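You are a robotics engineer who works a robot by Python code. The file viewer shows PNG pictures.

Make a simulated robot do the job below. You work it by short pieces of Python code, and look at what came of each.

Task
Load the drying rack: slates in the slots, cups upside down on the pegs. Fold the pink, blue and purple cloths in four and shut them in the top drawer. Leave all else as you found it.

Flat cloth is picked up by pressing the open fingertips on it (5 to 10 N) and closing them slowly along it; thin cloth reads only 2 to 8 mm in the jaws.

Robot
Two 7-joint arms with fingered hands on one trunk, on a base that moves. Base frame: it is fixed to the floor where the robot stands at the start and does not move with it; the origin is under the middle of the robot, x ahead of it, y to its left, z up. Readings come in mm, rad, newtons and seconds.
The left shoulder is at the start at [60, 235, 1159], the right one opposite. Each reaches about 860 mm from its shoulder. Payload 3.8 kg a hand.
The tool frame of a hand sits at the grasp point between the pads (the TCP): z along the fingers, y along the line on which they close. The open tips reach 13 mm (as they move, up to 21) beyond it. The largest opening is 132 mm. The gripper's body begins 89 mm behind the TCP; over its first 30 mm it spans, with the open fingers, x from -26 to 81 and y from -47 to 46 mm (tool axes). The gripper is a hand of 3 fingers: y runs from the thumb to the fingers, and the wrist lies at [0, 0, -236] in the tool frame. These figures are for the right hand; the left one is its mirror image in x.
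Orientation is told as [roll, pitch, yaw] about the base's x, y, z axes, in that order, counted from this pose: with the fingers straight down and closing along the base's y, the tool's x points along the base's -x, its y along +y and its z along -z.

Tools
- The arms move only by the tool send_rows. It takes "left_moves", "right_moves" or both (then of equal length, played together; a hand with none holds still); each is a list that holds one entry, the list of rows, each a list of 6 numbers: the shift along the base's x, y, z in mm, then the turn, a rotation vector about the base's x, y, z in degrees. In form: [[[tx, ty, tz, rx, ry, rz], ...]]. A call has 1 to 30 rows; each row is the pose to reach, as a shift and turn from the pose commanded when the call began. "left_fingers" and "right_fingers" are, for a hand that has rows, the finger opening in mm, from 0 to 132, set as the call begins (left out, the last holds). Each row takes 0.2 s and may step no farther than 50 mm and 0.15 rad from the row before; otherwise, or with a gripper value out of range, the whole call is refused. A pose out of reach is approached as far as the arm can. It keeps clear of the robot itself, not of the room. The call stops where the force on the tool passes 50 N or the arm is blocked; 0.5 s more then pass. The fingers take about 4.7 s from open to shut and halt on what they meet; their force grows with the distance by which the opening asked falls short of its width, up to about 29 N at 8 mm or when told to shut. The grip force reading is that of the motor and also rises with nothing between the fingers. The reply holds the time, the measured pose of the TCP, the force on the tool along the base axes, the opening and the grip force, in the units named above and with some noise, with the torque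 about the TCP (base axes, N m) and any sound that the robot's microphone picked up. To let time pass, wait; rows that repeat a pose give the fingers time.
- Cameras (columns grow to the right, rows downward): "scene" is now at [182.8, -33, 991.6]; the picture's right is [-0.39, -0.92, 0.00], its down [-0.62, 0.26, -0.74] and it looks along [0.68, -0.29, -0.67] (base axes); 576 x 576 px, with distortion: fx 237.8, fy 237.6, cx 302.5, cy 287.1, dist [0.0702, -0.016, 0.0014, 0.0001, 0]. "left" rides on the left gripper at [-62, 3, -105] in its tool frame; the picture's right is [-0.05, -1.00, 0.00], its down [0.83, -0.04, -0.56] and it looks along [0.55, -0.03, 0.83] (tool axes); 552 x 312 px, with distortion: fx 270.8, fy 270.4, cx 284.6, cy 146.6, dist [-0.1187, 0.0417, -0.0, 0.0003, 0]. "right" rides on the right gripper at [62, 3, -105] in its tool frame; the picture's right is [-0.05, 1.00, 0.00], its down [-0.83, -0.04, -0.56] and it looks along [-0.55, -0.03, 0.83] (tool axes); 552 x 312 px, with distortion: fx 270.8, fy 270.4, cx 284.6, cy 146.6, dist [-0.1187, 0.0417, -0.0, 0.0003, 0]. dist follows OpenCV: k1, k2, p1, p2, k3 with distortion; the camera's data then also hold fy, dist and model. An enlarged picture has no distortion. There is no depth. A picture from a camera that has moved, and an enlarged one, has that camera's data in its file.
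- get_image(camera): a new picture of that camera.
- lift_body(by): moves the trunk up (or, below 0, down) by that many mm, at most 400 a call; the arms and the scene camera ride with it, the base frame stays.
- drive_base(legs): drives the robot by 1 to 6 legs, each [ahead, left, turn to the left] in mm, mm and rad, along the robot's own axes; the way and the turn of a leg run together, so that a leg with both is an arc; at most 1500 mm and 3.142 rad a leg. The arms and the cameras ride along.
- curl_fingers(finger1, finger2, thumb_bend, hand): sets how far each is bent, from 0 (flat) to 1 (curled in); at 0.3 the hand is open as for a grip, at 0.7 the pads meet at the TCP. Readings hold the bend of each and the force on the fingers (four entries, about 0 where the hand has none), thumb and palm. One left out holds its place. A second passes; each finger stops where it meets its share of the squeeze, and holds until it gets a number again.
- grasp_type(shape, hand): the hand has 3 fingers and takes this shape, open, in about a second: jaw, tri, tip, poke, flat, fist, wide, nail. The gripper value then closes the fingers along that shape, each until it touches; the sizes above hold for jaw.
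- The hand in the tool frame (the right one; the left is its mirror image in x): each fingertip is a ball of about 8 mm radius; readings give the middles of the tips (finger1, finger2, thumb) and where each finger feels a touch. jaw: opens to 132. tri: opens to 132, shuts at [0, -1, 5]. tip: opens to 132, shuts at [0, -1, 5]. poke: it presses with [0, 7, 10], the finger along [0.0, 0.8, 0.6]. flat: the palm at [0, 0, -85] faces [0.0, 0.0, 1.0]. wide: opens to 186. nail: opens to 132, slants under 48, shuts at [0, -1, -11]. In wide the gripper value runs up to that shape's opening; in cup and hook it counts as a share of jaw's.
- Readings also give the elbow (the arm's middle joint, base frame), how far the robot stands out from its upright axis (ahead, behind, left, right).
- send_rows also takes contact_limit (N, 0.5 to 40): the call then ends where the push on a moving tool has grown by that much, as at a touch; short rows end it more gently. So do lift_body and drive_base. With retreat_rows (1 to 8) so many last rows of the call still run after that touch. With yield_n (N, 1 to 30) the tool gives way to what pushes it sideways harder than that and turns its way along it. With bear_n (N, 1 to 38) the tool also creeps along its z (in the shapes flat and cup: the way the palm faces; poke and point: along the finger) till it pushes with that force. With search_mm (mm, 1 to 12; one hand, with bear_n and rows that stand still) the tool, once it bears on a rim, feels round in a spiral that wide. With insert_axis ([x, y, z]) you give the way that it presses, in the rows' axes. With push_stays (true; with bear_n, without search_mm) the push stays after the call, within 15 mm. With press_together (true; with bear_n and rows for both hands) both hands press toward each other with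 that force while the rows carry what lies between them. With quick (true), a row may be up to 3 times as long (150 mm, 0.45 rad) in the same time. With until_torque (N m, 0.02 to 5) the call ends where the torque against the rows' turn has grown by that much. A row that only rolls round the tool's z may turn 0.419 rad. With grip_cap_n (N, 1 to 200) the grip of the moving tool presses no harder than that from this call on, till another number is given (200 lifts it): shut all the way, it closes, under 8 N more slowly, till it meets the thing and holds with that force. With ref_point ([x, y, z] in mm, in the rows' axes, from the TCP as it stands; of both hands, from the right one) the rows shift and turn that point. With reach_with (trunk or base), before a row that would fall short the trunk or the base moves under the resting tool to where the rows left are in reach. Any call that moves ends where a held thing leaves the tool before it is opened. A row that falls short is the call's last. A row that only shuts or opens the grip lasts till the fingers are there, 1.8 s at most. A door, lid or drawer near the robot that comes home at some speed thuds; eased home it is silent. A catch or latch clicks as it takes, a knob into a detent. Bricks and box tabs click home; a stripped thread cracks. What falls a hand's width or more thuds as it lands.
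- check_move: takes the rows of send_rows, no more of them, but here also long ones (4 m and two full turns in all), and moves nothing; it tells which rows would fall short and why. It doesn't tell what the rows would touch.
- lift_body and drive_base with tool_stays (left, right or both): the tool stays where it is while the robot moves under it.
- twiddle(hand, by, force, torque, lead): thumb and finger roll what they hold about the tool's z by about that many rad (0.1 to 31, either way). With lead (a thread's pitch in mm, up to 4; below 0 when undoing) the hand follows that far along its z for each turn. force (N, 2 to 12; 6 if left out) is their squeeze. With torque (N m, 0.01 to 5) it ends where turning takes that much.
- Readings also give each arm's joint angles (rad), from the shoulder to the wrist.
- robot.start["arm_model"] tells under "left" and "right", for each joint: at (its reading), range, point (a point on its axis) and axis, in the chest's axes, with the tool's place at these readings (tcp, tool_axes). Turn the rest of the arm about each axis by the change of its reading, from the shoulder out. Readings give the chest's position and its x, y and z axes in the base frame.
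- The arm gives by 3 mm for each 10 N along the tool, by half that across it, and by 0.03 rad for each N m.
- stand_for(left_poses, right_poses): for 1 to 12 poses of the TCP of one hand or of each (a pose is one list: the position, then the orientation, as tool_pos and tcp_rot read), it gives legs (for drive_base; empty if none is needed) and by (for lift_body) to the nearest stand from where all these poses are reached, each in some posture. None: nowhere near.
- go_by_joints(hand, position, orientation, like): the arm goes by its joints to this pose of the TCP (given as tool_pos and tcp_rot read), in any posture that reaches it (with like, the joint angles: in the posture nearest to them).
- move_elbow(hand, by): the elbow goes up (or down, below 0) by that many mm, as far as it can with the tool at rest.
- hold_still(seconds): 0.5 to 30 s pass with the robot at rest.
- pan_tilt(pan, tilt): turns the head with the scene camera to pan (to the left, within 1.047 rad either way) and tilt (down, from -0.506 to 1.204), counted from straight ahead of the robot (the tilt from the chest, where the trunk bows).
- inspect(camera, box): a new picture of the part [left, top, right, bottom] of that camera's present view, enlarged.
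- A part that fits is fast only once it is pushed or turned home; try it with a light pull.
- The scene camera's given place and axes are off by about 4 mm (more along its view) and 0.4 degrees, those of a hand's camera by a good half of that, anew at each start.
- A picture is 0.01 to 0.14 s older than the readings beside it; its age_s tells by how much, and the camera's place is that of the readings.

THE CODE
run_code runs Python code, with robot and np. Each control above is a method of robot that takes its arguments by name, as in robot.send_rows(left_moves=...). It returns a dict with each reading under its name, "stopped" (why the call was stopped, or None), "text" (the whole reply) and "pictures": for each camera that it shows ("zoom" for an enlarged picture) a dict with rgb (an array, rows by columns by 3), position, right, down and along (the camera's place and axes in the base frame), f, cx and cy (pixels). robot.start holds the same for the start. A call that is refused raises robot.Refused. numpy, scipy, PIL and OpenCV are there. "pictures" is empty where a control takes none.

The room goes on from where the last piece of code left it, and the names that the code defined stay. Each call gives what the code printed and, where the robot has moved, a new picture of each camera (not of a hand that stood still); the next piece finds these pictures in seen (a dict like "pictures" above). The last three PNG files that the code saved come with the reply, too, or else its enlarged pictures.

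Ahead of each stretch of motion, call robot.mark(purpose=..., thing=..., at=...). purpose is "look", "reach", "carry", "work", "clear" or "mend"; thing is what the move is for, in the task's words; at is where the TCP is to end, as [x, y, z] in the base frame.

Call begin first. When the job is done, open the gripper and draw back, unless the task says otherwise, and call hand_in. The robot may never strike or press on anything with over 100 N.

Request:
begin()

```text
The code runs in /workdir/runs/start0.
clock: 0.0
left_tool_pos: [602.0, 103.7, 1007.6]
left_tcp_rot: [-0.002, -0.005, 0.008]
left_wrist_force: [0.0, 0.0, 0.0]
left_moment: [0.0, 0.0, 0.0]
left_opening: 132.0
left_grasp_force: 0.0
left_shape: jaw
left_bend: [0.3, 0.3, 0.3]
left_finger forces: [0.1, 0.1, 0.0, 0.0, 0.1, 0.0]
left_fingertips: [[-12.3, 73.9, 5.0], [13.1, 73.4, 5.0], [0.1, -75.4, 3.5]]
left_joint angles: [1.925, 0.7, -1.274, 1.075, -1.466, 1.677, -0.761]
left_elbow: [374.0, 295.9, 1208.1]
right_tool_pos: [345.8, -276.2, 1001.0]
right_tcp_rot: [-0.002, -0.008, -0.002]
right_wrist_force: [0.0, 0.0, 0.0]
right_moment: [0.0, 0.0, 0.0]
right_opening: 132.0
right_grasp_force: 0.1
right_shape: jaw
right_bend: [0.3, 0.3, 0.3]
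right_finger forces: [0.1, 0.1, 0.1, 0.0, 0.0, 0.1]
right_fingertips: [[12.1, 74.1, 4.2], [-12.0, 74.3, 5.3], [-0.8, -75.0, 4.5]]
right_joint angles: [1.197, 1.504, -0.517, 2.313, 1.817, -1.773, -0.422]
right_elbow: [199.0, -528.1, 1169.9]
trunk travel left (down, up): [-441.0, 41.0]
robot x, y, heading: [-0.3, -1.5, 0.005]
stands out: [690.0, 280.0, 360.0, 590.0]
chest position: [14.7, -0.1, 1145.1]
chest axes: [[0.9557, 0.0, -0.2943], [0.0, 1.0, 0.0], [0.2943, 0.0, 0.9557]]
head pan, tilt: [-0.4, 0.733]
at 0 s; pictures: scene, right, left
```

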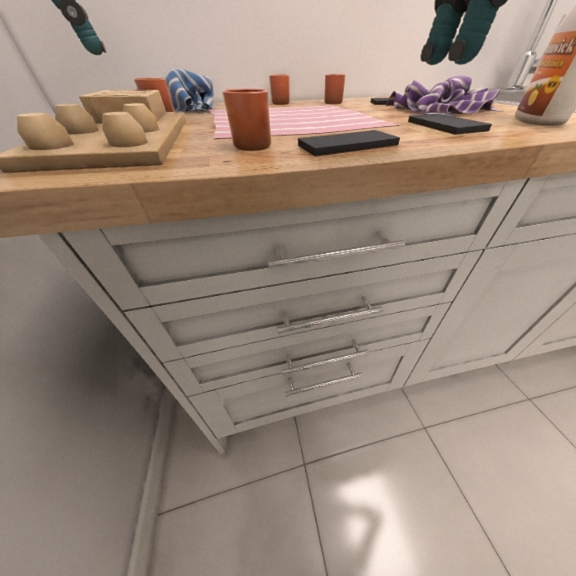

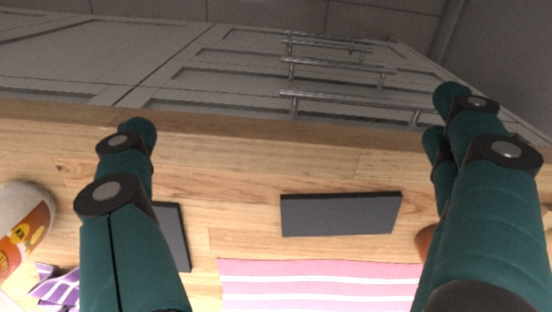

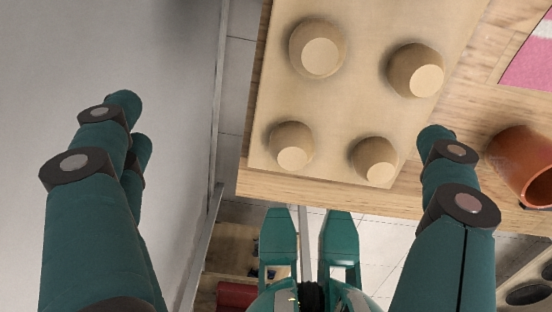

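```python
import numpy as np, cv2, json
from PIL import Image
s=robot.start
print(s.keys())
for k,p in s['pictures'].items():
    print(k,{a:(b if a!='rgb' else b.shape) for a,b in p.items()})
print(s['arm_model'])
print([m for m in dir(robot) if not m.startswith('_')])
r=robot.inspect(camera='scene',box=[0,30,200,230])
Image.fromarray(r['pictures']['zoom']['rgb']).save('a.png')
print({a:(b if a!='rgb' else b.shape) for a,b in r['pictures']['zoom'].items()})
r=robot.inspect(camera='scene',box=[190,30,390,230])
Image.fromarray(r['pictures']['zoom']['rgb']).save('b.png')
r=robot.inspect(camera='scene',box=[376,0,576,200])
Image.fromarray(r['pictures']['zoom']['rgb']).save('c.png')
```

```text
dict_keys(['stopped', 'text', 'clock', 'left_tool_pos', 'left_tcp_rot', 'left_wrist_force', 'left_moment', 'left_opening', 'left_grasp_force', 'left_shape', 'left_bend', 'left_finger forces', 'left_fingertips', 'left_joint angles', 'left_elbow', 'right_tool_pos', 'right_tcp_rot', 'right_wrist_force', 'right_moment', 'right_opening', 'right_grasp_force', 'right_shape', 'right_bend', 'right_finger forces', 'right_fingertips', 'right_joint angles', 'right_elbow', 'trunk travel left (down, up)', 'robot x, y, heading', 'stands out', 'chest position', 'chest axes', 'head pan, tilt', 'pictures', 'arm_model'])
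scene {'position': array([182.8, -33. , 991.6]), 'right': array([-0.3898, -0.9209,  0.    ]), 'down': array([-0.6166,  0.261 , -0.7427]), 'along': array([ 0.684 , -0.2895, -0.6696]), 'f': 237.8, 'cx': 302.5, 'cy': 287.1, 'fy': 237.6, 'dist': array([ 0.0702, -0.016 ,  0.0014,  0.0001,  0.    ]), 'model': 'radial', 'age_s': 0.027, 'rgb': (576, 576, 3)}
right {'position': array([ 282.3, -272.2, 1105.2]), 'right': array([ 0.052 ,  0.9987, -0.0029]), 'down': array([ 0.8254, -0.0413,  0.5629]), 'along': array([ 0.5621, -0.0317, -0.8265]), 'f': 270.8, 'cx': 284.6, 'cy': 146.6, 'fy': 270.4, 'dist': array([-0.1187,  0.0417, -0.    ,  0.0003,  0.    ]), 'model': 'radial', 'age_s': 0.015, 'rgb': (312, 552, 3)}
left {'position': array([ 663.2,  107.6, 1112.9]), 'right': array([ 0.0623, -0.9981,  0.0026]), 'down': array([-0.8331, -0.0506,  0.5508]), 'along': array([-0.5496, -0.0366, -0.8346]), 'f': 270.8, 'cx': 284.6, 'cy': 146.6, 'fy': 270.4, 'dist': array([-0.1187,  0.0417, -0.    ,  0.0003,  0.    ]), 'model': 'radial', 'age_s': 0.032, 'rgb': (312, 552, 3)}
{'left': {'at': [1.92545, 0.69918, -1.27409, 1.07442, -1.46538, 1.67796, -0.76166], 'range': [[-1.15192, 2.96706], [-0.40143, 2.56563], [-2.56563, 2.56563], [0.03491, 2.51327], [-2.86234, 2.86234], [-2.00713, 2.00713], [-3.00197, 3.00197]], 'point': [[20.0, 173.9, 0.0], [39.1, 234.8, 26.3], [122.7, 261.5, 66.9], [325.0, 295.6, 165.5], [403.9, 248.4, 204.3], [531.1, 104.1, 267.0], [547.5, 104.0, 214.5]], 'axis': [[0.0, -0.9553, -0.2955], [-0.3473, -0.2771, 0.8959], [-0.864, -0.2767, -0.4206], [0.4387, -0.004, -0.8986], [-0.6286, 0.7132, -0.3101], [0.6847, 0.6966, 0.2141], [-0.2994, 0.001, 0.9541]], 'slides': [False, False, False, False, False, False, False], 'tcp': [601.8, 103.8, 41.5], 'tool_axes': [[-0.9541, -0.009, -0.2993],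 [-0.0083, 1.0, -0.0037], [0.2994, -0.001, -0.9541]]}, 'right': {'at': [1.19799, 1.50395, -0.51662, 2.31274, 1.81706, -1.77256, -0.42289], 'range': [[-1.15192, 2.96706], [-0.40143, 2.56563], [-2.56563, 2.56563], [0.03491, 2.51327], [-2.86234, 2.86234], [-2.00713, 2.00713], [-3.00197, 3.00197]], 'point': [[20.0, -173.9, 0.0], [39.0, -239.1, 12.4], [71.3, -329.1, 27.0], [168.8, -528.4, 77.7], [221.8, -456.5, 121.8], [287.5, -275.7, 184.8], [304.1, -275.8, 132.4]], 'axis': [[0.0, -0.9553, 0.2955], [-0.3642, -0.2752, -0.8897], [0.334, -0.9304, 0.1511], [-0.5759, -0.0746, 0.8141], [0.3243, 0.8933, 0.3113], [0.8682, -0.4117, 0.277], [0.303, -0.0022, -0.953]], 'slides': [False, False, False, False, False, False, False], 'tcp': [359.1, -276.2, -40.4], 'tool_axes': [[-0.953, 0.0014, -0.303], [0.002, 1.0, -0.0017], [0.303, -0.0022, -0.953]]}}
['Refused', 'start']
{'position': array([182.8, -33. , 991.6]), 'right': array([-0.3898, -0.9209,  0.    ]), 'down': array([-0.6166,  0.261 , -0.7427]), 'along': array([ 0.684 , -0.2895, -0.6696]), 'f': 723.0, 'cx': 865.8, 'cy': 739.9, 'age_s': 0.027, 'rgb': (576, 576, 3)}
at 0 s; pictures: a.png, b.png, c.png
```

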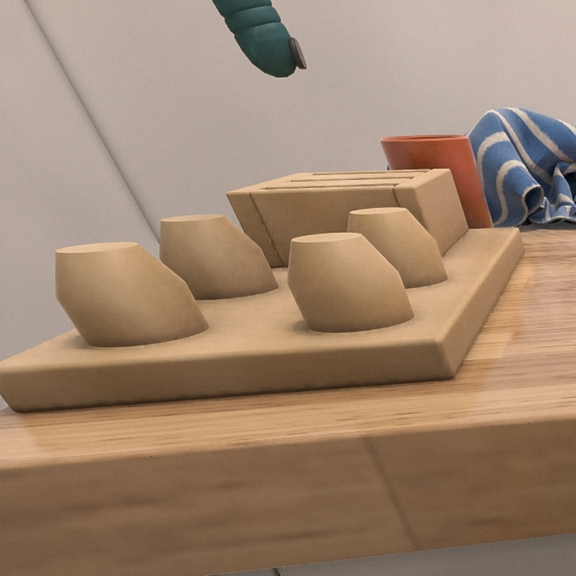

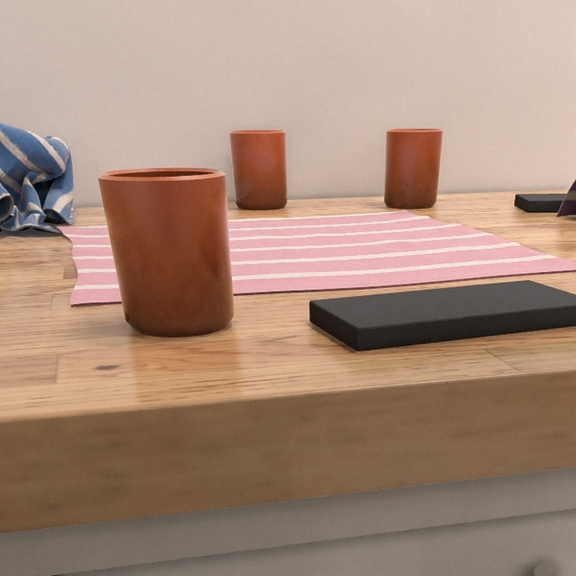

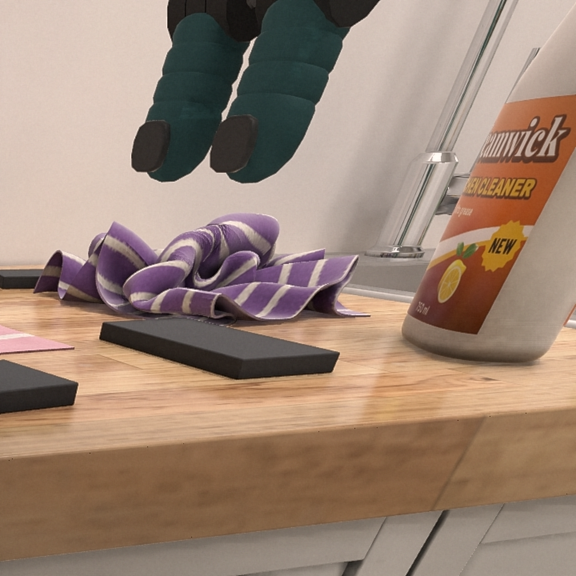

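```python
import os
from scipy.spatial.transform import Rotation as Rot
np.set_printoptions(precision=1,suppress=True,linewidth=160)
def KD(p):
    K=np.array([[p['f'],0,p['cx']],[0,p.get('fy',p['f']),p['cy']],[0,0,1.]])
    return K,np.array(p.get('dist',np.zeros(5)),float)
def RC(p): return np.array([p['right'],p['down'],p['along']],float).T
def ray(p,u,v):
    K,D=KD(p)
    xy=cv2.undistortPointsIter(np.array([[[u,v]]],float),K,D,None,None,(3,100,1e-9))[0,0]
    d=RC(p)@np.array([xy[0],xy[1],1.]);return d/np.linalg.norm(d)
def onz(p,u,v,z):
    d=ray(p,u,v);o=np.array(p['position'],float);return o+d*(z-o[2])/d[2]
def onx(p,u,v,x):
    d=ray(p,u,v);o=np.array(p['position'],float);return o+d*(x-o[0])/d[0]
def proj(p,X):
    K,D=KD(p);X=np.atleast_2d(np.array(X,float))
    c=(X-np.array(p['position']))@RC(p)
    uv=cv2.projectPoints(c.reshape(-1,1,3),np.zeros(3),np.zeros(3),K,D)[0].reshape(-1,2)
    return uv if len(uv)>1 else uv[0]
def tri(obs):
    A=np.zeros((3,3));b=np.zeros(3);L=[]
    for p,u,v in obs:
        d=ray(p,u,v);o=np.array(p['position'],float);M=np.eye(3)-np.outer(d,d);A+=M;b+=M@o;L.append((M,o))
    X=np.linalg.solve(A,b);return X,[round(float(np.linalg.norm(M@(X-o))),1) for M,o in L]
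def zoom(cam,box,name=None):
    p=robot.inspect(camera=cam,box=box)['pictures']['zoom']
    if name: Image.fromarray(p['rgb']).save(name)
    return p
def ortho(p,z,xr,yr,s=1.5,name=None,grid=50):
    # top view: up = +x, left = +y
    xs=np.arange(xr[1],xr[0],-1/s);ys=np.arange(yr[1],yr[0],-1/s)
    Y,X=np.meshgrid(ys,xs);P=np.stack([X,Y,np.full_like(X,z)],-1).reshape(-1,3)
    K,D=KD(p);c=(P-np.array(p['position']))@RC(p)
    x=c[:,0]/c[:,2];y=c[:,1]/c[:,2];r2=x*x+y*y
    k=1+D[0]*r2+D[1]*r2*r2
    xd=x*k+2*D[2]*x*y+D[3]*(r2+2*x*x);yd=y*k+D[2]*(r2+2*y*y)+2*D[3]*x*y
    u=K[0,0]*xd+K[0,2];v=K[1,1]*yd+K[1,2]
    bad=(c[:,2]<=0)|(r2>3.2);u[bad]=-10;v[bad]=-10
    im=cv2.remap(p['rgb'],u.reshape(X.shape).astype(np.float32),v.reshape(X.shape).astype(np.float32),cv2.INTER_CUBIC)
    if grid:
        im=im.copy();ov=im.copy()
        for gx in range(int(np.ceil(xr[0]/grid))*grid,int(xr[1])+1,grid):
            r=int(round((xr[1]-gx)*s));cv2.line(ov,(0,r),(im.shape[1],r),(0,255,255),1)
        for gy in range(int(np.ceil(yr[0]/grid))*grid,int(yr[1])+1,grid):
            c_=int(round((yr[1]-gy)*s));cv2.line(ov,(c_,0),(c_,im.shape[0]),(0,255,255),1)
        im=cv2.addWeighted(ov,0.35,im,0.65,0)
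        for gx in range(int(np.ceil(xr[0]/grid))*grid,int(xr[1])+1,grid):
            r=int(round((xr[1]-gx)*s));cv2.putText(im,str(gx),(2,r-2),0,0.4,(0,255,0),1)
        for gy in range(int(np.ceil(yr[0]/grid))*grid,int(yr[1])+1,grid):
            c_=int(round((yr[1]-gy)*s));cv2.putText(im,str(gy),(c_+2,12),0,0.4,(0,255,0),1)
    if name: Image.fromarray(im).save(name)
    return im
P0=dict(s['pictures'])
zr=zoom('right',[230,150,460,280],'a.png')
zs=zoom('scene',[280,80,420,220],'b.png')
zl=zoom('left',[220,0,552,220],'c.png')
for z in (zr,zs,zl): print(z['rgb'].shape,z['f'],z['cx'],z['cy'])
```

```text
(315, 552, 3) 610.3 128.0 -7.9
(576, 576, 3) 995.7 93.6 843.8
(315, 552, 3) 354.5 131.9 209.5
at 0 s; pictures: a.png, b.png, c.png
```

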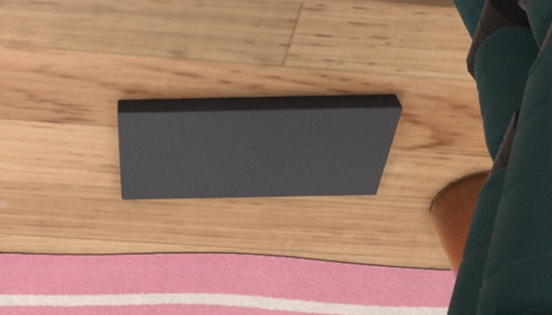

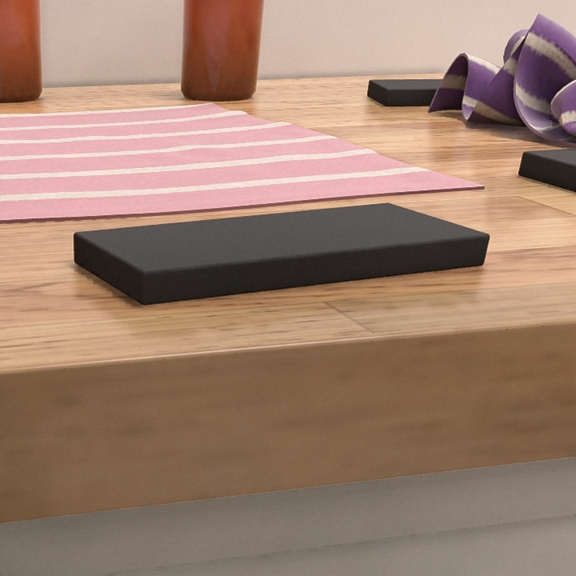

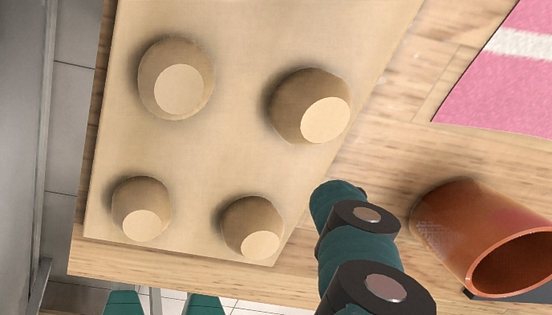

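```python
for a,b in [((118,113),(489,236)),((403,107),(141,274)),((377,194),(74,234)),((122,198),(388,203)),((119,100),(484,265)),((398,94),(143,305))]:
    print(tri([(zr,*a),(zs,*b)]))
print('cloth corner',tri([(P0['right'],217,259),(zs,484,188)]))
```

```text
(array([ 465.1, -286.6,  924.4]), [0.3, 0.3])
(array([ 469.2, -168.7,  922.9]), [0.1, 0.1])
(array([ 524. , -170.2,  923.6]), [0.6, 0.6])
(array([ 520.3, -288. ,  924.7]), [0.1, 0.1])
(array([ 464.8, -286.5,  916.8]), [0.7, 0.7])
(array([ 468.2, -168.7,  915.7]), [0.7, 0.7])
cloth corner (array([ 568.4, -370.1,  918.3]), [1.2, 1.2])
at 0 s; pictures: none, as the robot has not moved
```

```python
ZT=915
ortho(P0['scene'],ZT,(350,1100),(-900,350),0.9,'a.png',100)
ortho(P0['right'],ZT,(350,750),(-650,50),1.5,'b.png')
ortho(P0['left'],ZT,(350,750),(-150,350),1.5,'c.png')
```

```text
at 0 s; pictures: a.png, b.png, c.png
```

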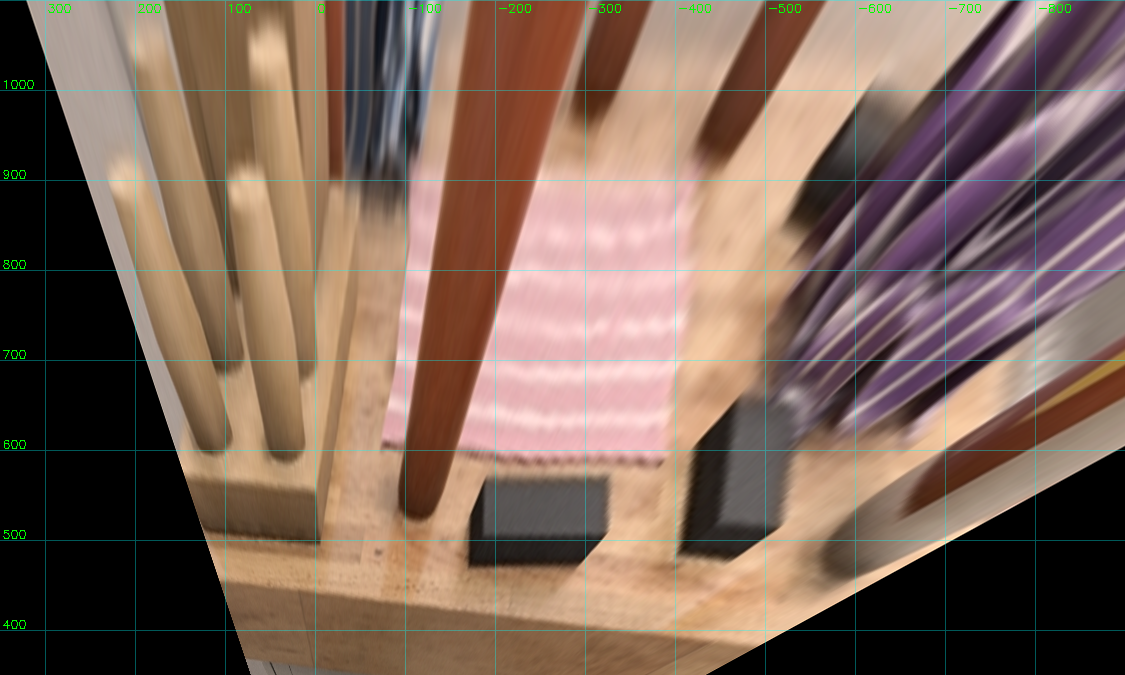

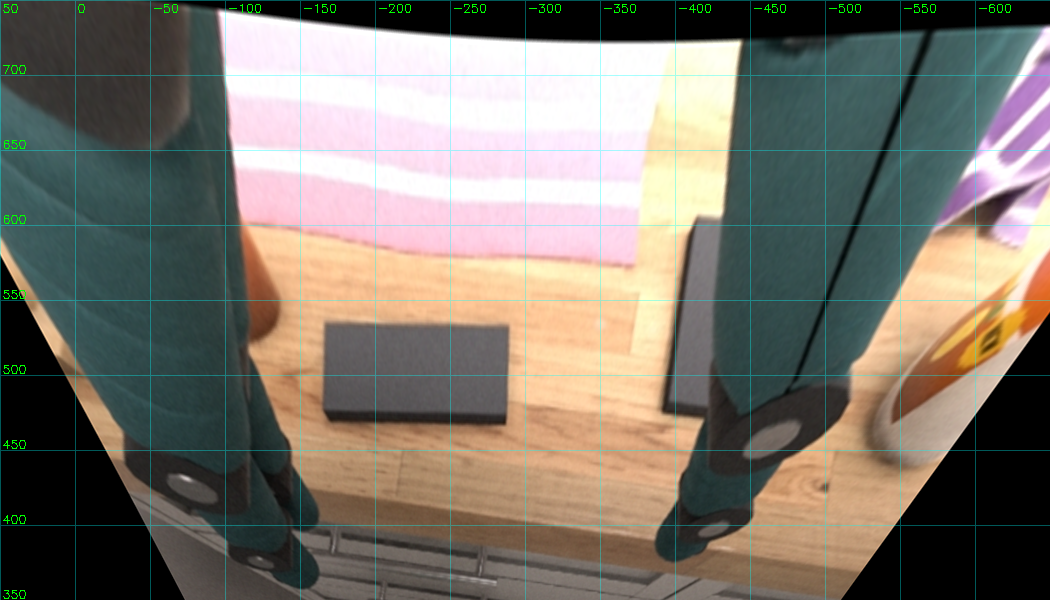

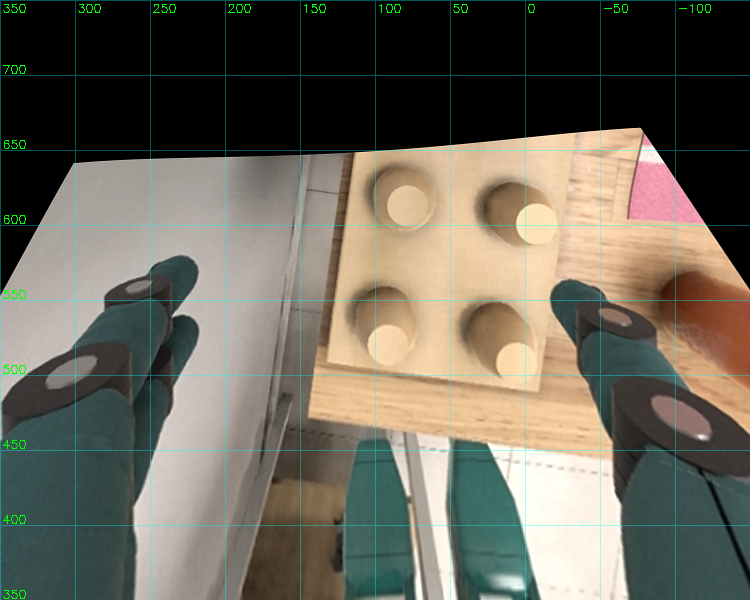

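```python
robot.mark(purpose='look',thing='counter with rack, slates, cups and cloths',at=[345.8,-276.2,1042])
r=robot.lift_body(by=41)
print(r['text'])
r=robot.pan_tilt(pan=-0.4,tilt=0.25)
print(r['text'])
print({a:b for a,b in r['pictures'].get('scene',{}).items() if a!='rgb'})
```

```text
clock: 1.1
left_tool_pos: [603.1, 103.8, 1047.4]
left_tcp_rot: [-0.002, -0.002, 0.009]
left_wrist_force: [-0.1, 0.1, 0.8]
left_moment: [-0.02, -0.03, 0.01]
left_opening: 132.0
left_grasp_force: 0.0
left_shape: jaw
left_bend: [0.3, 0.3, 0.3]
left_finger forces: [0.1, 0.0, 0.0, 0.0, 0.0, 0.1]
left_fingertips: [[-12.3, 73.9, 5.0], [13.1, 73.4, 5.0], [0.1, -75.4, 3.5]]
left_joint angles: [1.789, 0.518, -1.295, 0.766, -1.468, 1.676, -0.937]
left_elbow: [345.0, 252.8, 1249.1]
right_tool_pos: [347.3, -275.6, 1040.9]
right_tcp_rot: [0.0, -0.007, -0.002]
right_wrist_force: [0.2, -0.2, -0.2]
right_moment: [0.04, 0.03, 0.0]
right_opening: 132.0
right_grasp_force: 0.1
right_shape: jaw
right_bend: [0.3, 0.3, 0.3]
right_finger forces: [0.0, 0.1, 0.1, 0.0, 0.0, 0.0]
right_fingertips: [[12.1, 74.1, 4.2], [-12.0, 74.3, 5.3], [-0.8, -75.0, 4.5]]
right_joint angles: [1.077, 1.34, -0.56, 2.192, 1.737, -1.854, -0.468]
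right_elbow: [189.7, -516.0, 1188.9]
trunk travel left (down, up): [-482.0, 0.0]
robot x, y, heading: [-0.2, -1.5, 0.005]
stands out: [690.0, 280.0, 320.0, 590.0]
chest position: [-16.5, -0.1, 1183.4]
chest axes: [[0.9924, 0.0001, -0.1234], [-0.0001, 1.0, 0.0], [0.1234, 0.0, 0.9924]]
head pan, tilt: [-0.4, 0.733]
clock: 2.5
left_tool_pos: [602.0, 103.9, 1047.9]
left_tcp_rot: [-0.002, -0.003, 0.009]
left_wrist_force: [-0.1, 0.2, 0.0]
left_moment: [-0.02, -0.02, 0.0]
left_opening: 132.0
left_grasp_force: 0.1
left_shape: jaw
left_bend: [0.3, 0.3, 0.3]
left_finger forces: [0.0, 0.0, 0.0, 0.0, 0.0, 0.0]
left_fingertips: [[-12.3, 73.9, 5.0], [13.1, 73.4, 5.0], [0.1, -75.4, 3.5]]
left_joint angles: [1.789, 0.52, -1.295, 0.77, -1.47, 1.674, -0.935]
left_elbow: [343.9, 253.8, 1249.9]
right_tool_pos: [346.0, -275.7, 1042.0]
right_tcp_rot: [-0.002, -0.01, -0.002]
right_wrist_force: [0.1, -0.1, -0.4]
right_moment: [0.01, 0.03, 0.0]
right_opening: 132.0
right_grasp_force: 0.1
right_shape: jaw
right_bend: [0.3, 0.3, 0.3]
right_finger forces: [0.0, 0.0, 0.0, 0.0, 0.0, 0.0]
right_fingertips: [[12.1, 74.1, 4.2], [-12.0, 74.3, 5.3], [-0.8, -75.0, 4.5]]
right_joint angles: [1.079, 1.342, -0.56, 2.192, 1.737, -1.852, -0.468]
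right_elbow: [189.9, -516.0, 1190.0]
trunk travel left (down, up): [-482.0, 0.0]
robot x, y, heading: [-0.3, -1.5, 0.005]
stands out: [690.0, 280.0, 320.0, 590.0]
chest position: [-17.7, -0.1, 1183.2]
chest axes: [[0.9925, 0.0, -0.1219], [0.0, 1.0, 0.0], [0.1219, 0.0, 0.9925]]
head pan, tilt: [-0.4, 0.25]
{}
at 2 s; pictures: scene, right, left
```

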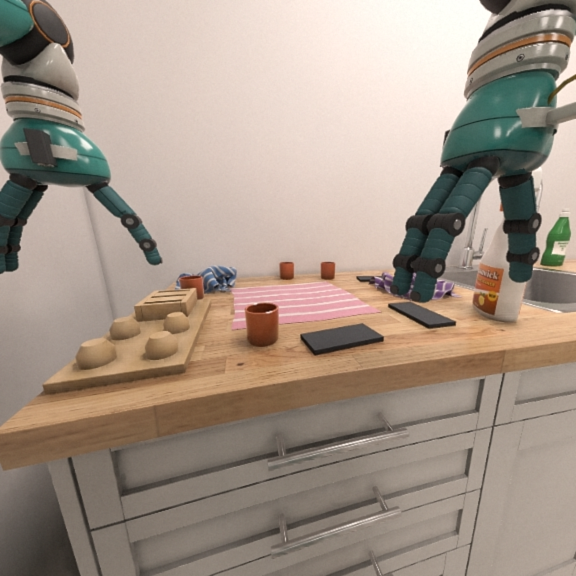

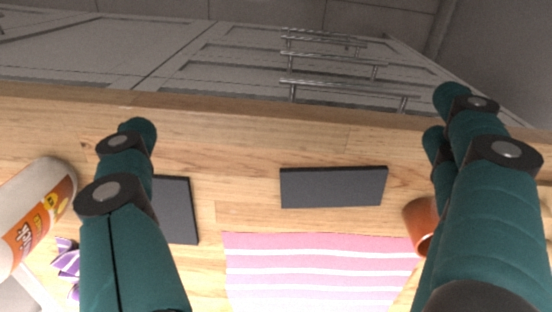

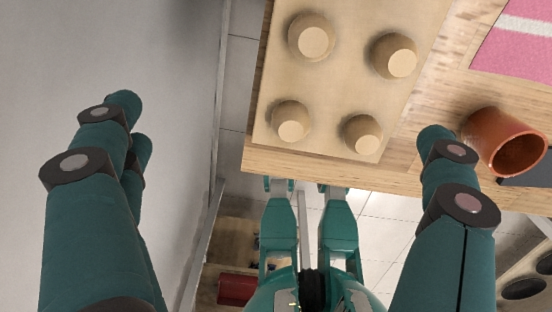

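```python
P1=dict(seen)
print({a:b for a,b in P1['scene'].items() if a!='rgb'})
z1=zoom('scene',[125,245,245,365],'a.png')
z2=zoom('scene',[225,235,345,355],'b.png')
z3=zoom('scene',[340,230,470,360],'c.png')
```

```text
{'position': array([ 195.3,  -36.9, 1093.3]), 'right': array([-0.4, -0.9,  0. ]), 'down': array([-0.2,  0.1, -1. ]), 'along': array([ 0.9, -0.4, -0.2]), 'f': 237.8, 'cx': 302.5, 'cy': 287.1, 'fy': 237.6, 'dist': array([ 0.1, -0. ,  0. ,  0. ,  0. ]), 'model': 'radial', 'age_s': 0.048}
at 2 s; pictures: a.png, b.png, c.png
```

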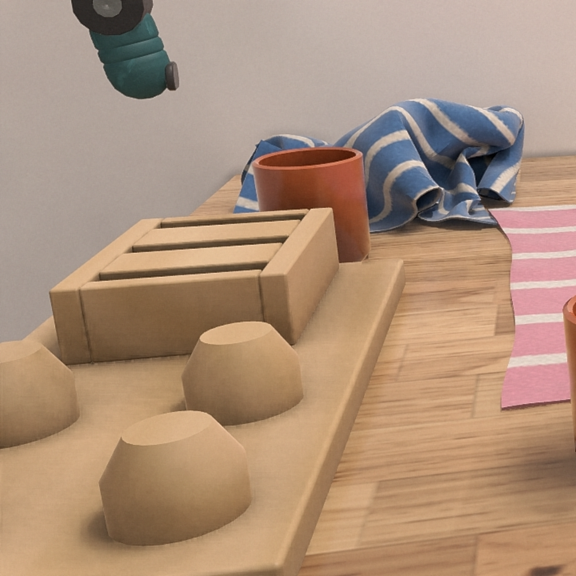

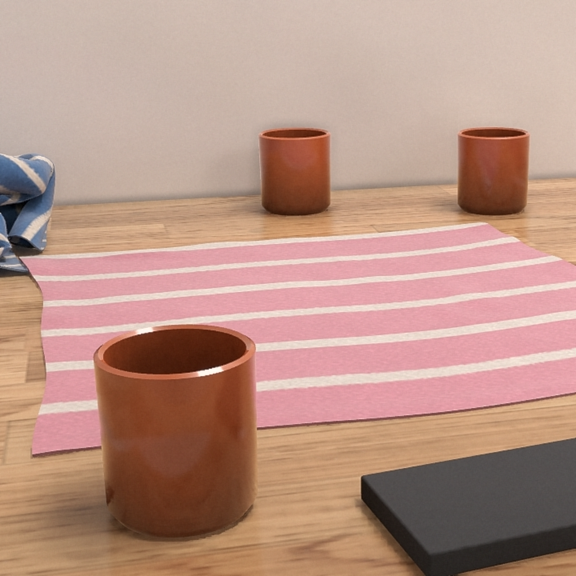

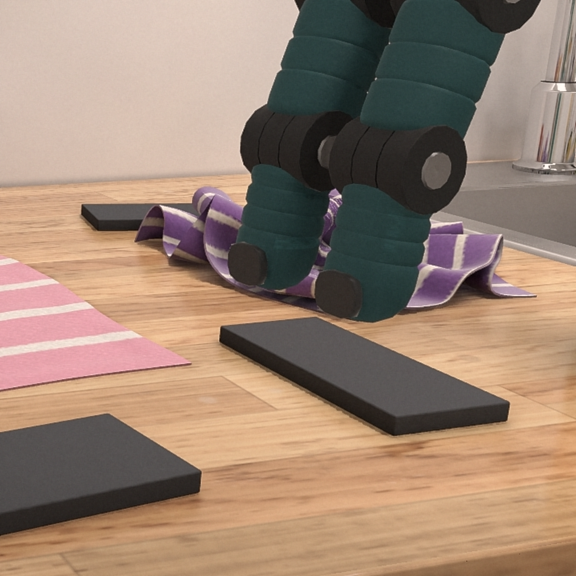

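```python
np.set_printoptions(precision=2,suppress=True,linewidth=170)
zl1=zoom('left',[235,0,455,190],'a.png')
z4=zoom('scene',[35,275,225,405],'b.png')
z5=zoom('scene',[130,270,210,330],'c.png')
print(zl1['rgb'].shape,z4['rgb'].shape,z5['rgb'].shape)
```

```text
(315, 552, 3) (576, 576, 3) (576, 576, 3)
at 2 s; pictures: a.png, b.png, c.png
```

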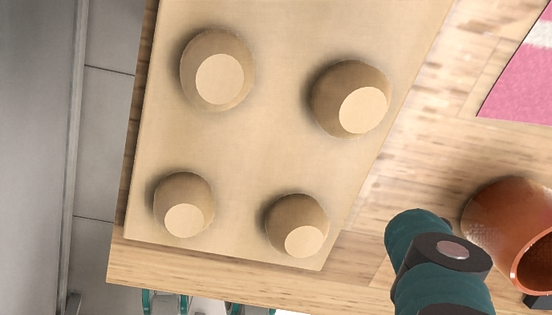

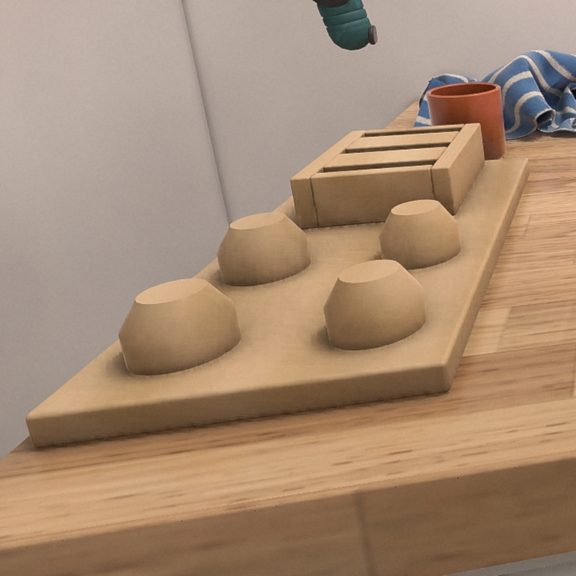

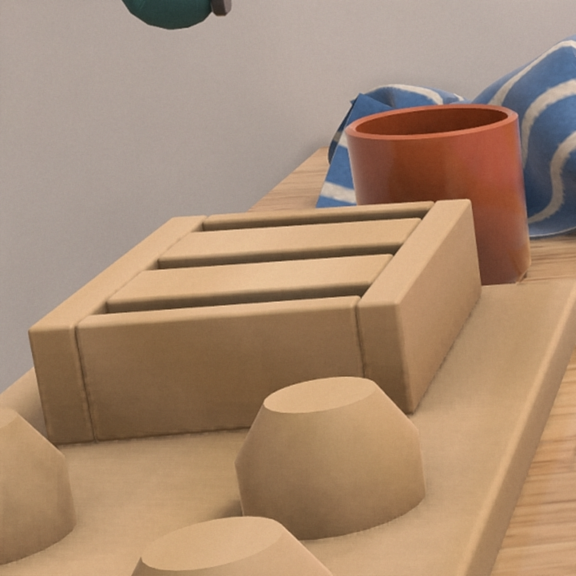

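```python
pegs={}
for n,a,b,c in [('FL',(184,220),(170,291),(141,225)),('FR',(304,242),(367,269),(260,244)),('RL',(219,78),(258,220),(179,88)),('RR',(363,109),(415,207),(325,120))]:
    X,e=tri([(zl1,*a),(z4,*b),(zl,*c)]);pegs[n]=X;print(n,X,e)
print('base top corners',tri([(zl1,124,238),(z4,27,416)]),tri([(zl1,320,270),(z4,447,366)]))
print('counter corner',onz(zl1,106,282,ZT))
zb=926
for n,uv in [('blk FL bottom',(50,445)),('blk FR bottom',(412,413))]:
    X=onz(z5,*uv,zb);print(n,X)
A=onz(z5,412,413,zb);print(onx(z5,397,305,A[0]))
print('rack far right top',onz(z4,528,159,zb))
for zt in (958,960,962):
  print(zt,[onz(z5,*uv,zt)[:2] for uv in [(29,329),(397,305),(470,200),(172,217)]])
print('cups base front')
for n,p,uv,w in [('A',z2,(180,538),(104,256)),('B',z2,(297,214),(262,331)),('C',z2,(493,214),(458,528))]:
    X=onz(p,*uv,ZT);d=(X-p['position'])@p['along'];print(n,X,(w[1]-w[0])*d/p['f'])
print('slate2',[onz(z3,*uv,924) for uv in [(220,327),(317,317),(510,402),(394,418)]])
print('slate3',[onz(z3,*uv,924) for uv in [(81,205),(98,218)]],[onz(z3,*uv,ZT) for uv in [(82,216),(98,231)]])
print('pink',[onz(z2,*uv,ZT+1) for uv in [(32,456),(20,256),(485,222)]],onz(z3,191,364,ZT+1))
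ortho(P1['scene'],ZT,(350,1150),(-1000,300),0.9,'a.png',100)
```

```text
FL [549.01  93.24 954.21] [1.5, 3.2, 1.8]
FR [538.8   24.09 954.3 ] [1.7, 2.9, 1.6]
RL [623.7   81.99 953.9 ] [2.5, 4.5, 2.0]
RR [613.21  12.41 953.08] [2.1, 3.8, 1.7]
base top corners (array([518.65, 127.77, 928.25]), [2.3, 2.3]) (array([498.33,  -4.85, 925.97]), [2.3, 2.3])
counter corner [470.19 144.38 915.  ]
blk FL bottom [686.92  75.97 926.  ]
blk FR bottom [676.06  -4.2  926.  ]
[676.06  -3.86 954.82]
rack far right top [778.82 -49.75 926.  ]
958 [array([678.45,  74.09]), array([665.03,  -4.62]), array([769.41, -20.49]), array([781.66,  58.67])]
960 [array([671.31,  72.45]), array([658.08,  -5.09]), array([760.93, -20.74]), array([772.99,  57.26])]
962 [array([664.17,  70.81]), array([651.14,  -5.57]), array([752.44, -20.98]), array([764.32,  55.85])]
cups base front
A [ 523.63 -109.88  915.  ] 48.29734013311569
B [ 961.04 -302.82  915.  ] 49.78952902527675
C [ 905.91 -433.07  915.  ] 50.51128486520883
slate2 [array([ 594.02, -414.51,  924.  ]), array([ 587.34, -473.22,  924.  ]), array([ 468.1 , -455.36,  924.  ]), array([ 474.78, -396.3 ,  924.  ])]
slate3 [array([ 878.96, -531.09,  924.  ]), array([ 833.81, -514.38,  924.  ])] [array([ 878.86, -532.57,  915.  ]), array([ 830.15, -512.36,  915.  ])]
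pink [array([603.75, -74.17, 916.  ]), array([ 909.69, -104.29,  916.  ]), array([ 881.33, -413.2 ,  916.  ])] [ 573.59 -379.26  916.  ]
at 2 s; pictures: a.png
```

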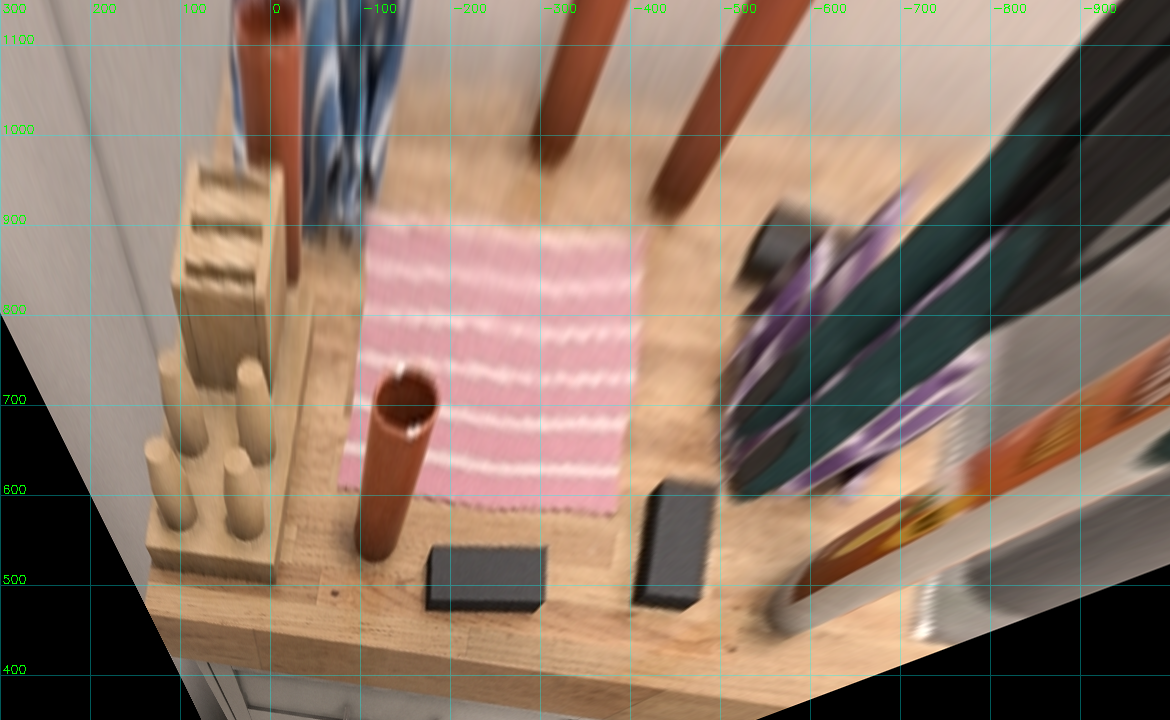

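```python
L=P1['left']
print('baseboard',[onz(L,*uv,0) for uv in [(230,30),(227,100),(226,165)]],[onz(L,*uv,80) for uv in [(220,30),(216,100),(215,170)]])
zf=zoom('left',[230,160,400,312],'a.png')
for z in (0,50,100,300,500): print(z,onz(L,280,177,z),onz(L,333,186,z),onz(L,280,208,z),onz(L,310,275,z))
zd=zoom('scene',[240,370,440,570],'b.png')
zd2=zoom('right',[250,20,450,130],'c.png')
for hand,poses in [('right',[[985,-312,965,0,0,3.0]]),('right',[[835,-580,925,0,0,1.57]]),('left',[[850,-10,965,0,0,0]]),('left',[[1000,-40,925,0,0,0]])]:
    print(hand,poses,robot.stand_for(**{hand+'_poses':poses})['text'])
```

```text
baseboard [array([454.96, 312.87,   0.  ]), array([143.76, 338.08,   0.  ]), array([-235.76,  363.54,    0.  ])] [array([467.82, 336.65,  80.  ]), array([177.37, 369.87,  80.  ]), array([-209.24,  404.2 ,   80.  ])]
0 [-300.97   69.15    0.  ] [-350.32 -235.56    0.  ] [-545.24   56.28    0.  ] [-1279.46  -214.85     0.  ]
50 [-259.15   70.82   50.  ] [-306.36 -220.68   50.  ] [-492.83   58.51   50.  ] [-1195.22  -200.87    50.  ]
100 [-217.33   72.49  100.  ] [-262.4  -205.79  100.  ] [-440.42   60.74  100.  ] [-1110.97  -186.88   100.  ]
300 [-50.06  79.18 300.  ] [ -86.58 -146.26  300.  ] [-230.79   69.65  300.  ] [-774.01 -130.94  300.  ]
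500 [117.2   85.86 500.  ] [ 89.25 -86.73 500.  ] [-21.16  78.57 500.  ] [-437.04  -75.    500.  ]
right [[985, -312, 965, 0, 0, 3.0]] legs: [[225.0, -150.0, 0.0], [0.0, 0.0, 1.047]]
by: 0.0
right [[835, -580, 925, 0, 0, 1.57]] legs: [[225.0, -150.0, 0.0], [0.0, 0.0, 0.524]]
by: -100.0
left [[850, -10, 965, 0, 0, 0]] legs: [[225.0, -150.0, 0.0], [0.0, 0.0, -0.262]]
by: -100.0
left [[1000, -40, 925, 0, 0, 0]] legs: [[225.0, -75.0, 0.0], [0.0, 0.0, -1.047]]
by: -100.0
at 2 s; pictures: scene, a.png, b.png, c.png
```

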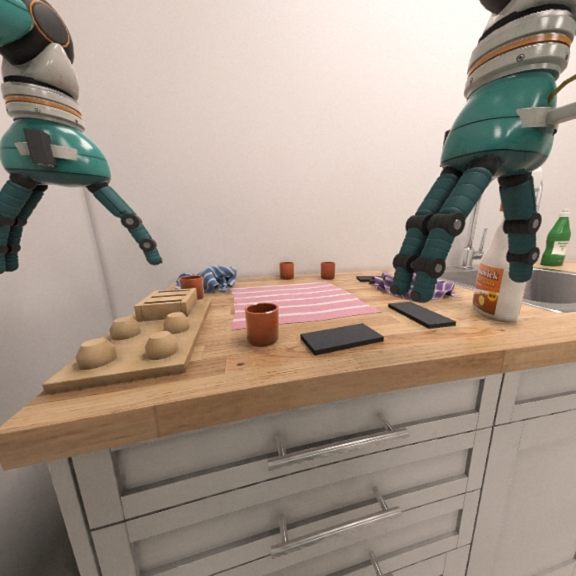

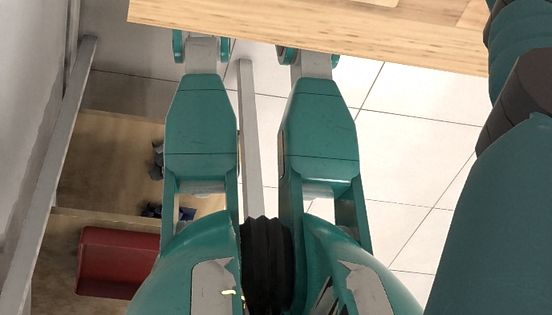

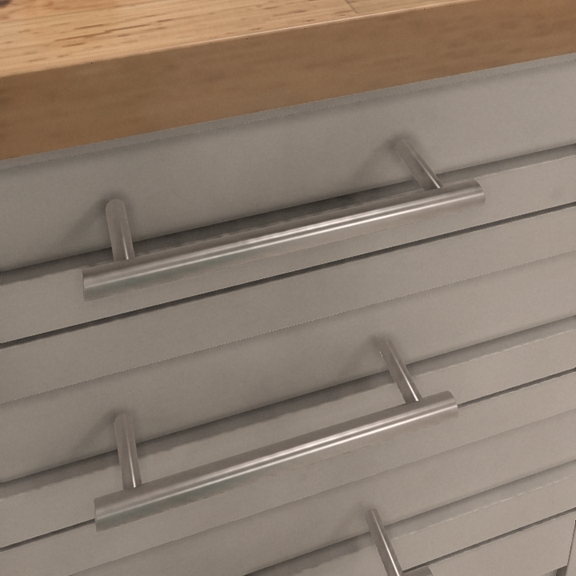

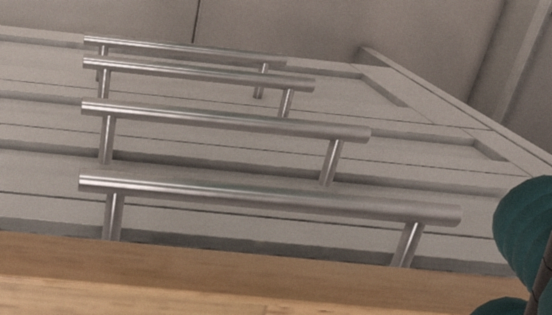

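```python
AM=s['arm_model']
for h in AM:
    P=np.array(AM[h]['point']);print(h,[round(float(np.linalg.norm(P[i+1]-P[i])),1) for i in range(6)],np.linalg.norm(P[3]-P[1]),np.linalg.norm(P[5]-P[3]),np.linalg.norm(P[5]-np.array(AM[h]['tcp'])))
R0=np.diag([-1.,1,-1])
def rpy2R(rpy): return Rot.from_euler('xyz',rpy).as_matrix()@R0
def R2rpy(R): return Rot.from_matrix(R@R0.T).as_euler('xyz')
def rv(v):
    th=np.linalg.norm(v)
    if th<1e-12: return np.eye(3)
    k=v/th;K=np.array([[0,-k[2],k[1]],[k[2],0,-k[0]],[-k[1],k[0],0]]);return np.eye(3)+np.sin(th)*K+(1-np.cos(th))*K@K
_M={h:dict(at=np.array(AM[h]['at']),P=np.array(AM[h]['point']),A=np.array([a/np.linalg.norm(a) for a in np.array(AM[h]['axis'])]),tcp=np.array(AM[h]['tcp']),T=np.array(AM[h]['tool_axes']).T,rng=np.array(AM[h]['range'])) for h in AM}
def fk(h,q):
    m=_M[h];R=np.eye(3);t=np.zeros(3);pts=[];ax=[]
    for i in range(7):
        pts.append(R@m['P'][i]+t);ax.append(R@m['A'][i])
        Ri=rv(m['A'][i]*(q[i]-m['at'][i]));ti=m['P'][i]-Ri@m['P'][i]
        t=R@ti+t;R=R@Ri
    return R@m['tcp']+t,R@m['T'],np.array(pts),np.array(ax)
def chest(r): return np.array(r['chest position'],float),np.array(r['chest axes'],float).T
last=r
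for h in AM:
    p,R,pts,ax=fk(h,r[h+'_joint angles']);c,C=chest(r)
    print(h,C@p+c,r[h+'_tool_pos'],R2rpy(C@R),r[h+'_tcp_rot'],C@pts[3]+c,r[h+'_elbow'],C@pts[1]+c)
print('handle',tri([(zd,83,284),(zd2,460,216)]),tri([(zd,484,190),(zd2,80,182)]))
print('post',tri([(zd,116,208),(zd2,402,266)]))
e=[onz(P1['left'],*uv,ZT) for uv in [(241,169),(400,196)]]+[onz(P1['right'],*uv,ZT) for uv in [(10,102),(200,112),(420,128)]]+[onz(P1['scene'],*uv,ZT) for uv in [(30,432),(300,378),(560,338)]]
print(np.array(e))
print('back',[onz(z2,*uv,ZT) for uv in [(60,205),(400,187),(570,178)]])
```

```text
left [69.0, 96.7, 227.6, 99.8, 202.3, 55.0] 323.74695365362123 299.0847873095521 236.32357055528757
right [69.0, 96.7, 227.6, 99.6, 202.4, 55.0] 323.7385055874571 299.0274067706838 236.30880220592718
left [ 602.14  103.23 1048.48] [602.0, 103.9, 1047.9] [-0.   -0.    0.01] [-0.002, -0.003, 0.009] [ 344.48  253.32 1249.67] [343.9, 253.8, 1249.9] [  24.79  235.49 1201.91]
right [ 346.25 -275.98 1041.99] [346.0, -275.7, 1042.0] [-0.   -0.01 -0.  ] [-0.002, -0.01, -0.002] [ 189.83 -516.23 1189.78] [189.9, -516.0, 1190.0] [  21.25 -239.85 1188.79]
handle (array([437.3 , -91.41, 803.45]), [1.3, 1.3]) (array([ 404.63, -286.54,  809.71]), [3.3, 3.3])
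post (array([ 464.57, -116.3 ,  806.81]), [0.1, 0.1])
[[ 473.17  143.96  915.  ]
 [ 441.62  -49.89  915.  ]
 [ 371.18 -553.99  915.  ]
 [ 395.24 -359.87  915.  ]
 [ 423.99 -142.39  915.  ]
 [ 459.59  111.48  915.  ]
 [ 431.13 -133.44  915.  ]
 [ 376.4  -562.67  915.  ]]
back [array([1059.7 , -149.94,  915.  ]), array([1024.29, -412.97,  915.  ]), array([1004.4, -560.7,  915. ])]
at 2 s; pictures: none, as the robot has not moved
```

```python
from scipy.optimize import least_squares
CA=-0.147;CO=np.array([471.,144,0])
def Rz(a): return rv(np.array([0,0,a],float))
def Ry(a): return rv(np.array([0,a,0],float))
def Rx(a): return rv(np.array([a,0,0],float))
RCN=Rz(CA)
def W(p): return RCN@np.array(p,float)+CO
def Cn(p): return RCN.T@(np.array(p,float)-CO)
def camC(p):
    q=dict(p);q['position']=Cn(p['position'])
    for k in('right','down','along'): q[k]=RCN.T@np.array(p[k])
    return q
def ori(h,yaw=0,tilt=0,spin=0,roll=0):
    # counter frame; spin 0 = camera on the far side; tilt = fingers swung ahead; roll = about the ahead axis
    b=R0 if h=='left' else Rz(np.pi)@R0
    return Rz(yaw)@Rx(roll)@Ry(-tilt)@Rz(spin)@b
TR={0:(np.array([-17.7,0,1183.2]),0.122),-41:(np.array([14.7,0,1145.1]),0.299)}
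def chestC(stand,tr=0):
    c,b=TR[tr];Rh=Rz(stand[2]);return Rh@c+np.array([stand[0],stand[1],0]),Rh@Ry(b)
def ik(h,p,R,ch,q0,w=0.02,elb=None):
    c,C=ch;pc=C.T@(np.array(p,float)-c);Rc=C.T@R;m=_M[h];q0=np.clip(np.array(q0,float),m['rng'][:,0]+.03,m['rng'][:,1]-.03)
    def f(q):
        pp,RR,pts,_=fk(h,q);e=[(pp-pc)/10,Rot.from_matrix(RR@Rc.T).as_rotvec()*30,w*(q-q0)]
        if elb is not None: e.append([((C@pts[3]+c)[2]-elb)/300])
        return np.concatenate(e)
    o=least_squares(f,q0,bounds=(m['rng'][:,0]+.02,m['rng'][:,1]-.02),max_nfev=80)
    pp,RR,pts,_=fk(h,o.x)
    return o.x,float(np.linalg.norm(pp-pc)+100*np.linalg.norm(Rot.from_matrix(RR@Rc.T).as_rotvec())),(C@pts.T).T+c
QN=np.array([1.2,0.9,-0.8,1.6,-1.4,1.6,-0.6])
def test(h,p,R,stand,tr=0,q0=None,name='',elb=None):
    q,e,pts=ik(h,p,R,chestC(stand,tr),QN if q0 is None else q0,elb=elb)
    print(name,h,'err %.1f'%e,'q',q,'elbow',pts[3].round(0));return q
print('robot now',Cn([0,0,0]),0.005-CA)
for n,X in pegs.items(): print(n,Cn(X))
for n,X in dict(S1=[494.6,-228.4,0],S2=[531,-435,0],S3a=[879,-532,0],S3b=[831,-513,0]).items(): print(n,Cn(X))
L1=(-225,-420,0)
test('left',[78,-335,930],ori('left',np.pi/2+0.177),L1,name='S1 a')
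test('left',[78,-393,930],ori('left',-np.pi/2+0.177),L1,name='S1 b')
test('left',[174,-564,930],ori('left',0),L1,name='S2')
for u in (241,315):
  for el in (1050,1150,1250):
    test('left',[u,-75,1015],ori('left',0,np.pi/2),L1,name='ins',elb=el)
for st in [(-210,-560,-0.9),(-210,-640,-0.6),(-210,-700,-0.4)]:
  for tr in (0,-41):
    test('left',[470,-640,930],ori('left',np.pi/2-0.2),st,tr,name='S3 a%s'%(st,))
    test('left',[470,-700,930],ori('left',-np.pi/2-0.2),st,tr,name='S3 b%s'%(st,))
def wpose(p,R): return list(W(p))+list(R2rpy(RCN@R))
print(robot.stand_for(left_poses=[wpose([470,-640,930],ori('left',np.pi/2-0.2))])['text'])
print(robot.stand_for(left_poses=[wpose([470,-640,930],ori('left',np.pi/2-0.2)),wpose([315,-75,1015],ori('left',0,np.pi/2))])['text'])
```

```text
robot now [-444.83 -211.43    0.  ] 0.152
FL [ 84.61 -38.79 954.21]
FR [  84.64 -108.69  954.3 ]
RL [160.13 -38.98 953.9 ]
RR [ 159.95 -109.34  953.08]
S1 [  77.89 -364.93    0.  ]
S2 [ 144.16 -563.97    0.  ]
S3a [ 502.61 -608.95    0.  ]
S3b [ 452.35 -597.18    0.  ]
S1 a left err 0.0 q [ 1.2   0.74 -0.99  2.25 -1.76  1.82  1.84] elbow [  76.  -44. 1098.]
S1 b left err 0.0 q [ 1.37  0.61 -1.14  2.14 -1.72  1.71 -1.21] elbow [ 105.  -97. 1130.]
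S2 left err 0.0 q [ 1.65  0.13 -1.26  1.27 -1.67  1.57 -0.12] elbow [ 110. -272. 1170.]
ins left err 0.2 q [-0.09  0.32  0.2   2.33 -2.84  0.57 -1.46] elbow [-261.  -68.  878.]
ins left err 0.3 q [-0.09  0.33  0.2   2.33 -2.84  0.57 -1.46] elbow [-261.  -68.  879.]
ins left err 0.4 q [-0.09  0.33  0.2   2.33 -2.84  0.57 -1.46] elbow [-262.  -67.  879.]
ins left err 0.2 q [ 0.13  0.31  0.2   2.11 -2.84  0.58 -1.52] elbow [-186.  -76.  875.]
ins left err 0.3 q [ 0.13  0.31  0.2   2.11 -2.84  0.58 -1.52] elbow [-186.  -76.  875.]
ins left err 0.4 q [ 0.13  0.31  0.2   2.11 -2.84  0.58 -1.52] elbow [-186.  -76.  875.]
S3 a(-210, -560, -0.9) left err 0.0 q [ 1.02  1.32 -0.82  1.33 -1.64  1.57  0.91] elbow [ 311. -386. 1168.]
S3 b(-210, -560, -0.9) left err 0.0 q [ 1.19  1.18 -0.96  1.16 -1.65  1.57 -2.22] elbow [ 314. -445. 1168.]
S3 a(-210, -560, -0.9) left err 0.0 q [ 1.    1.45 -0.53  1.49 -1.63  1.69  0.97] elbow [ 326. -380. 1131.]
S3 b(-210, -560, -0.9) left err 0.0 q [ 1.28  1.35 -0.82  1.36 -1.61  1.66 -2.14] elbow [ 335. -434. 1142.]
S3 a(-210, -640, -0.6) left err 0.0 q [ 1.23  1.02 -0.91  1.11 -1.74  1.63  0.71] elbow [ 264. -424. 1154.]
S3 b(-210, -640, -0.6) left err 0.0 q [ 1.39  0.89 -1.11  0.94 -1.66  1.56 -2.42] elbow [ 266. -481. 1171.]
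S3 a(-210, -640, -0.6) left err 0.0 q [ 1.34  1.19 -0.79  1.33 -1.71  1.73  0.8 ] elbow [ 287. -407. 1124.]
S3 b(-210, -640, -0.6) left err 0.0 q [ 1.52  1.08 -0.99  1.2  -1.66  1.67 -2.3 ] elbow [ 295. -459. 1140.]
S3 a(-210, -700, -0.4) left err 0.0 q [ 1.37  0.82 -0.98  0.89 -1.77  1.62  0.51] elbow [ 226. -468. 1159.]
S3 b(-210, -700, -0.4) left err 0.0 q [ 1.52  0.68 -1.23  0.7  -1.6   1.53 -2.63] elbow [ 226. -527. 1180.]
S3 a(-210, -700, -0.4) left err 0.0 q [ 1.48  1.   -0.86  1.16 -1.76  1.74  0.64] elbow [ 252. -440. 1123.]
S3 b(-210, -700, -0.4) left err 0.0 q [ 1.65  0.9  -1.12  1.04 -1.63  1.63 -2.45] elbow [ 260. -488. 1150.]
legs: [[150.0, -450.0, 0.0], [0.0, 0.0, -1.047]]
by: -100.0
code11:50: UserWarning: Gimbal lock detected. Setting third angle to zero since it is not possible to uniquely determine all angles.
  print(robot.stand_for(left_poses=[wpose([470,-640,930],ori('left',np.pi/2-0.2)),wpose([315,-75,1015],ori('left',0,np.pi/2))])['text'])
legs: [[150.0, -375.0, 0.0], [0.0, 0.0, -1.047]]
by: -100.0
at 2 s; pictures: scene
```

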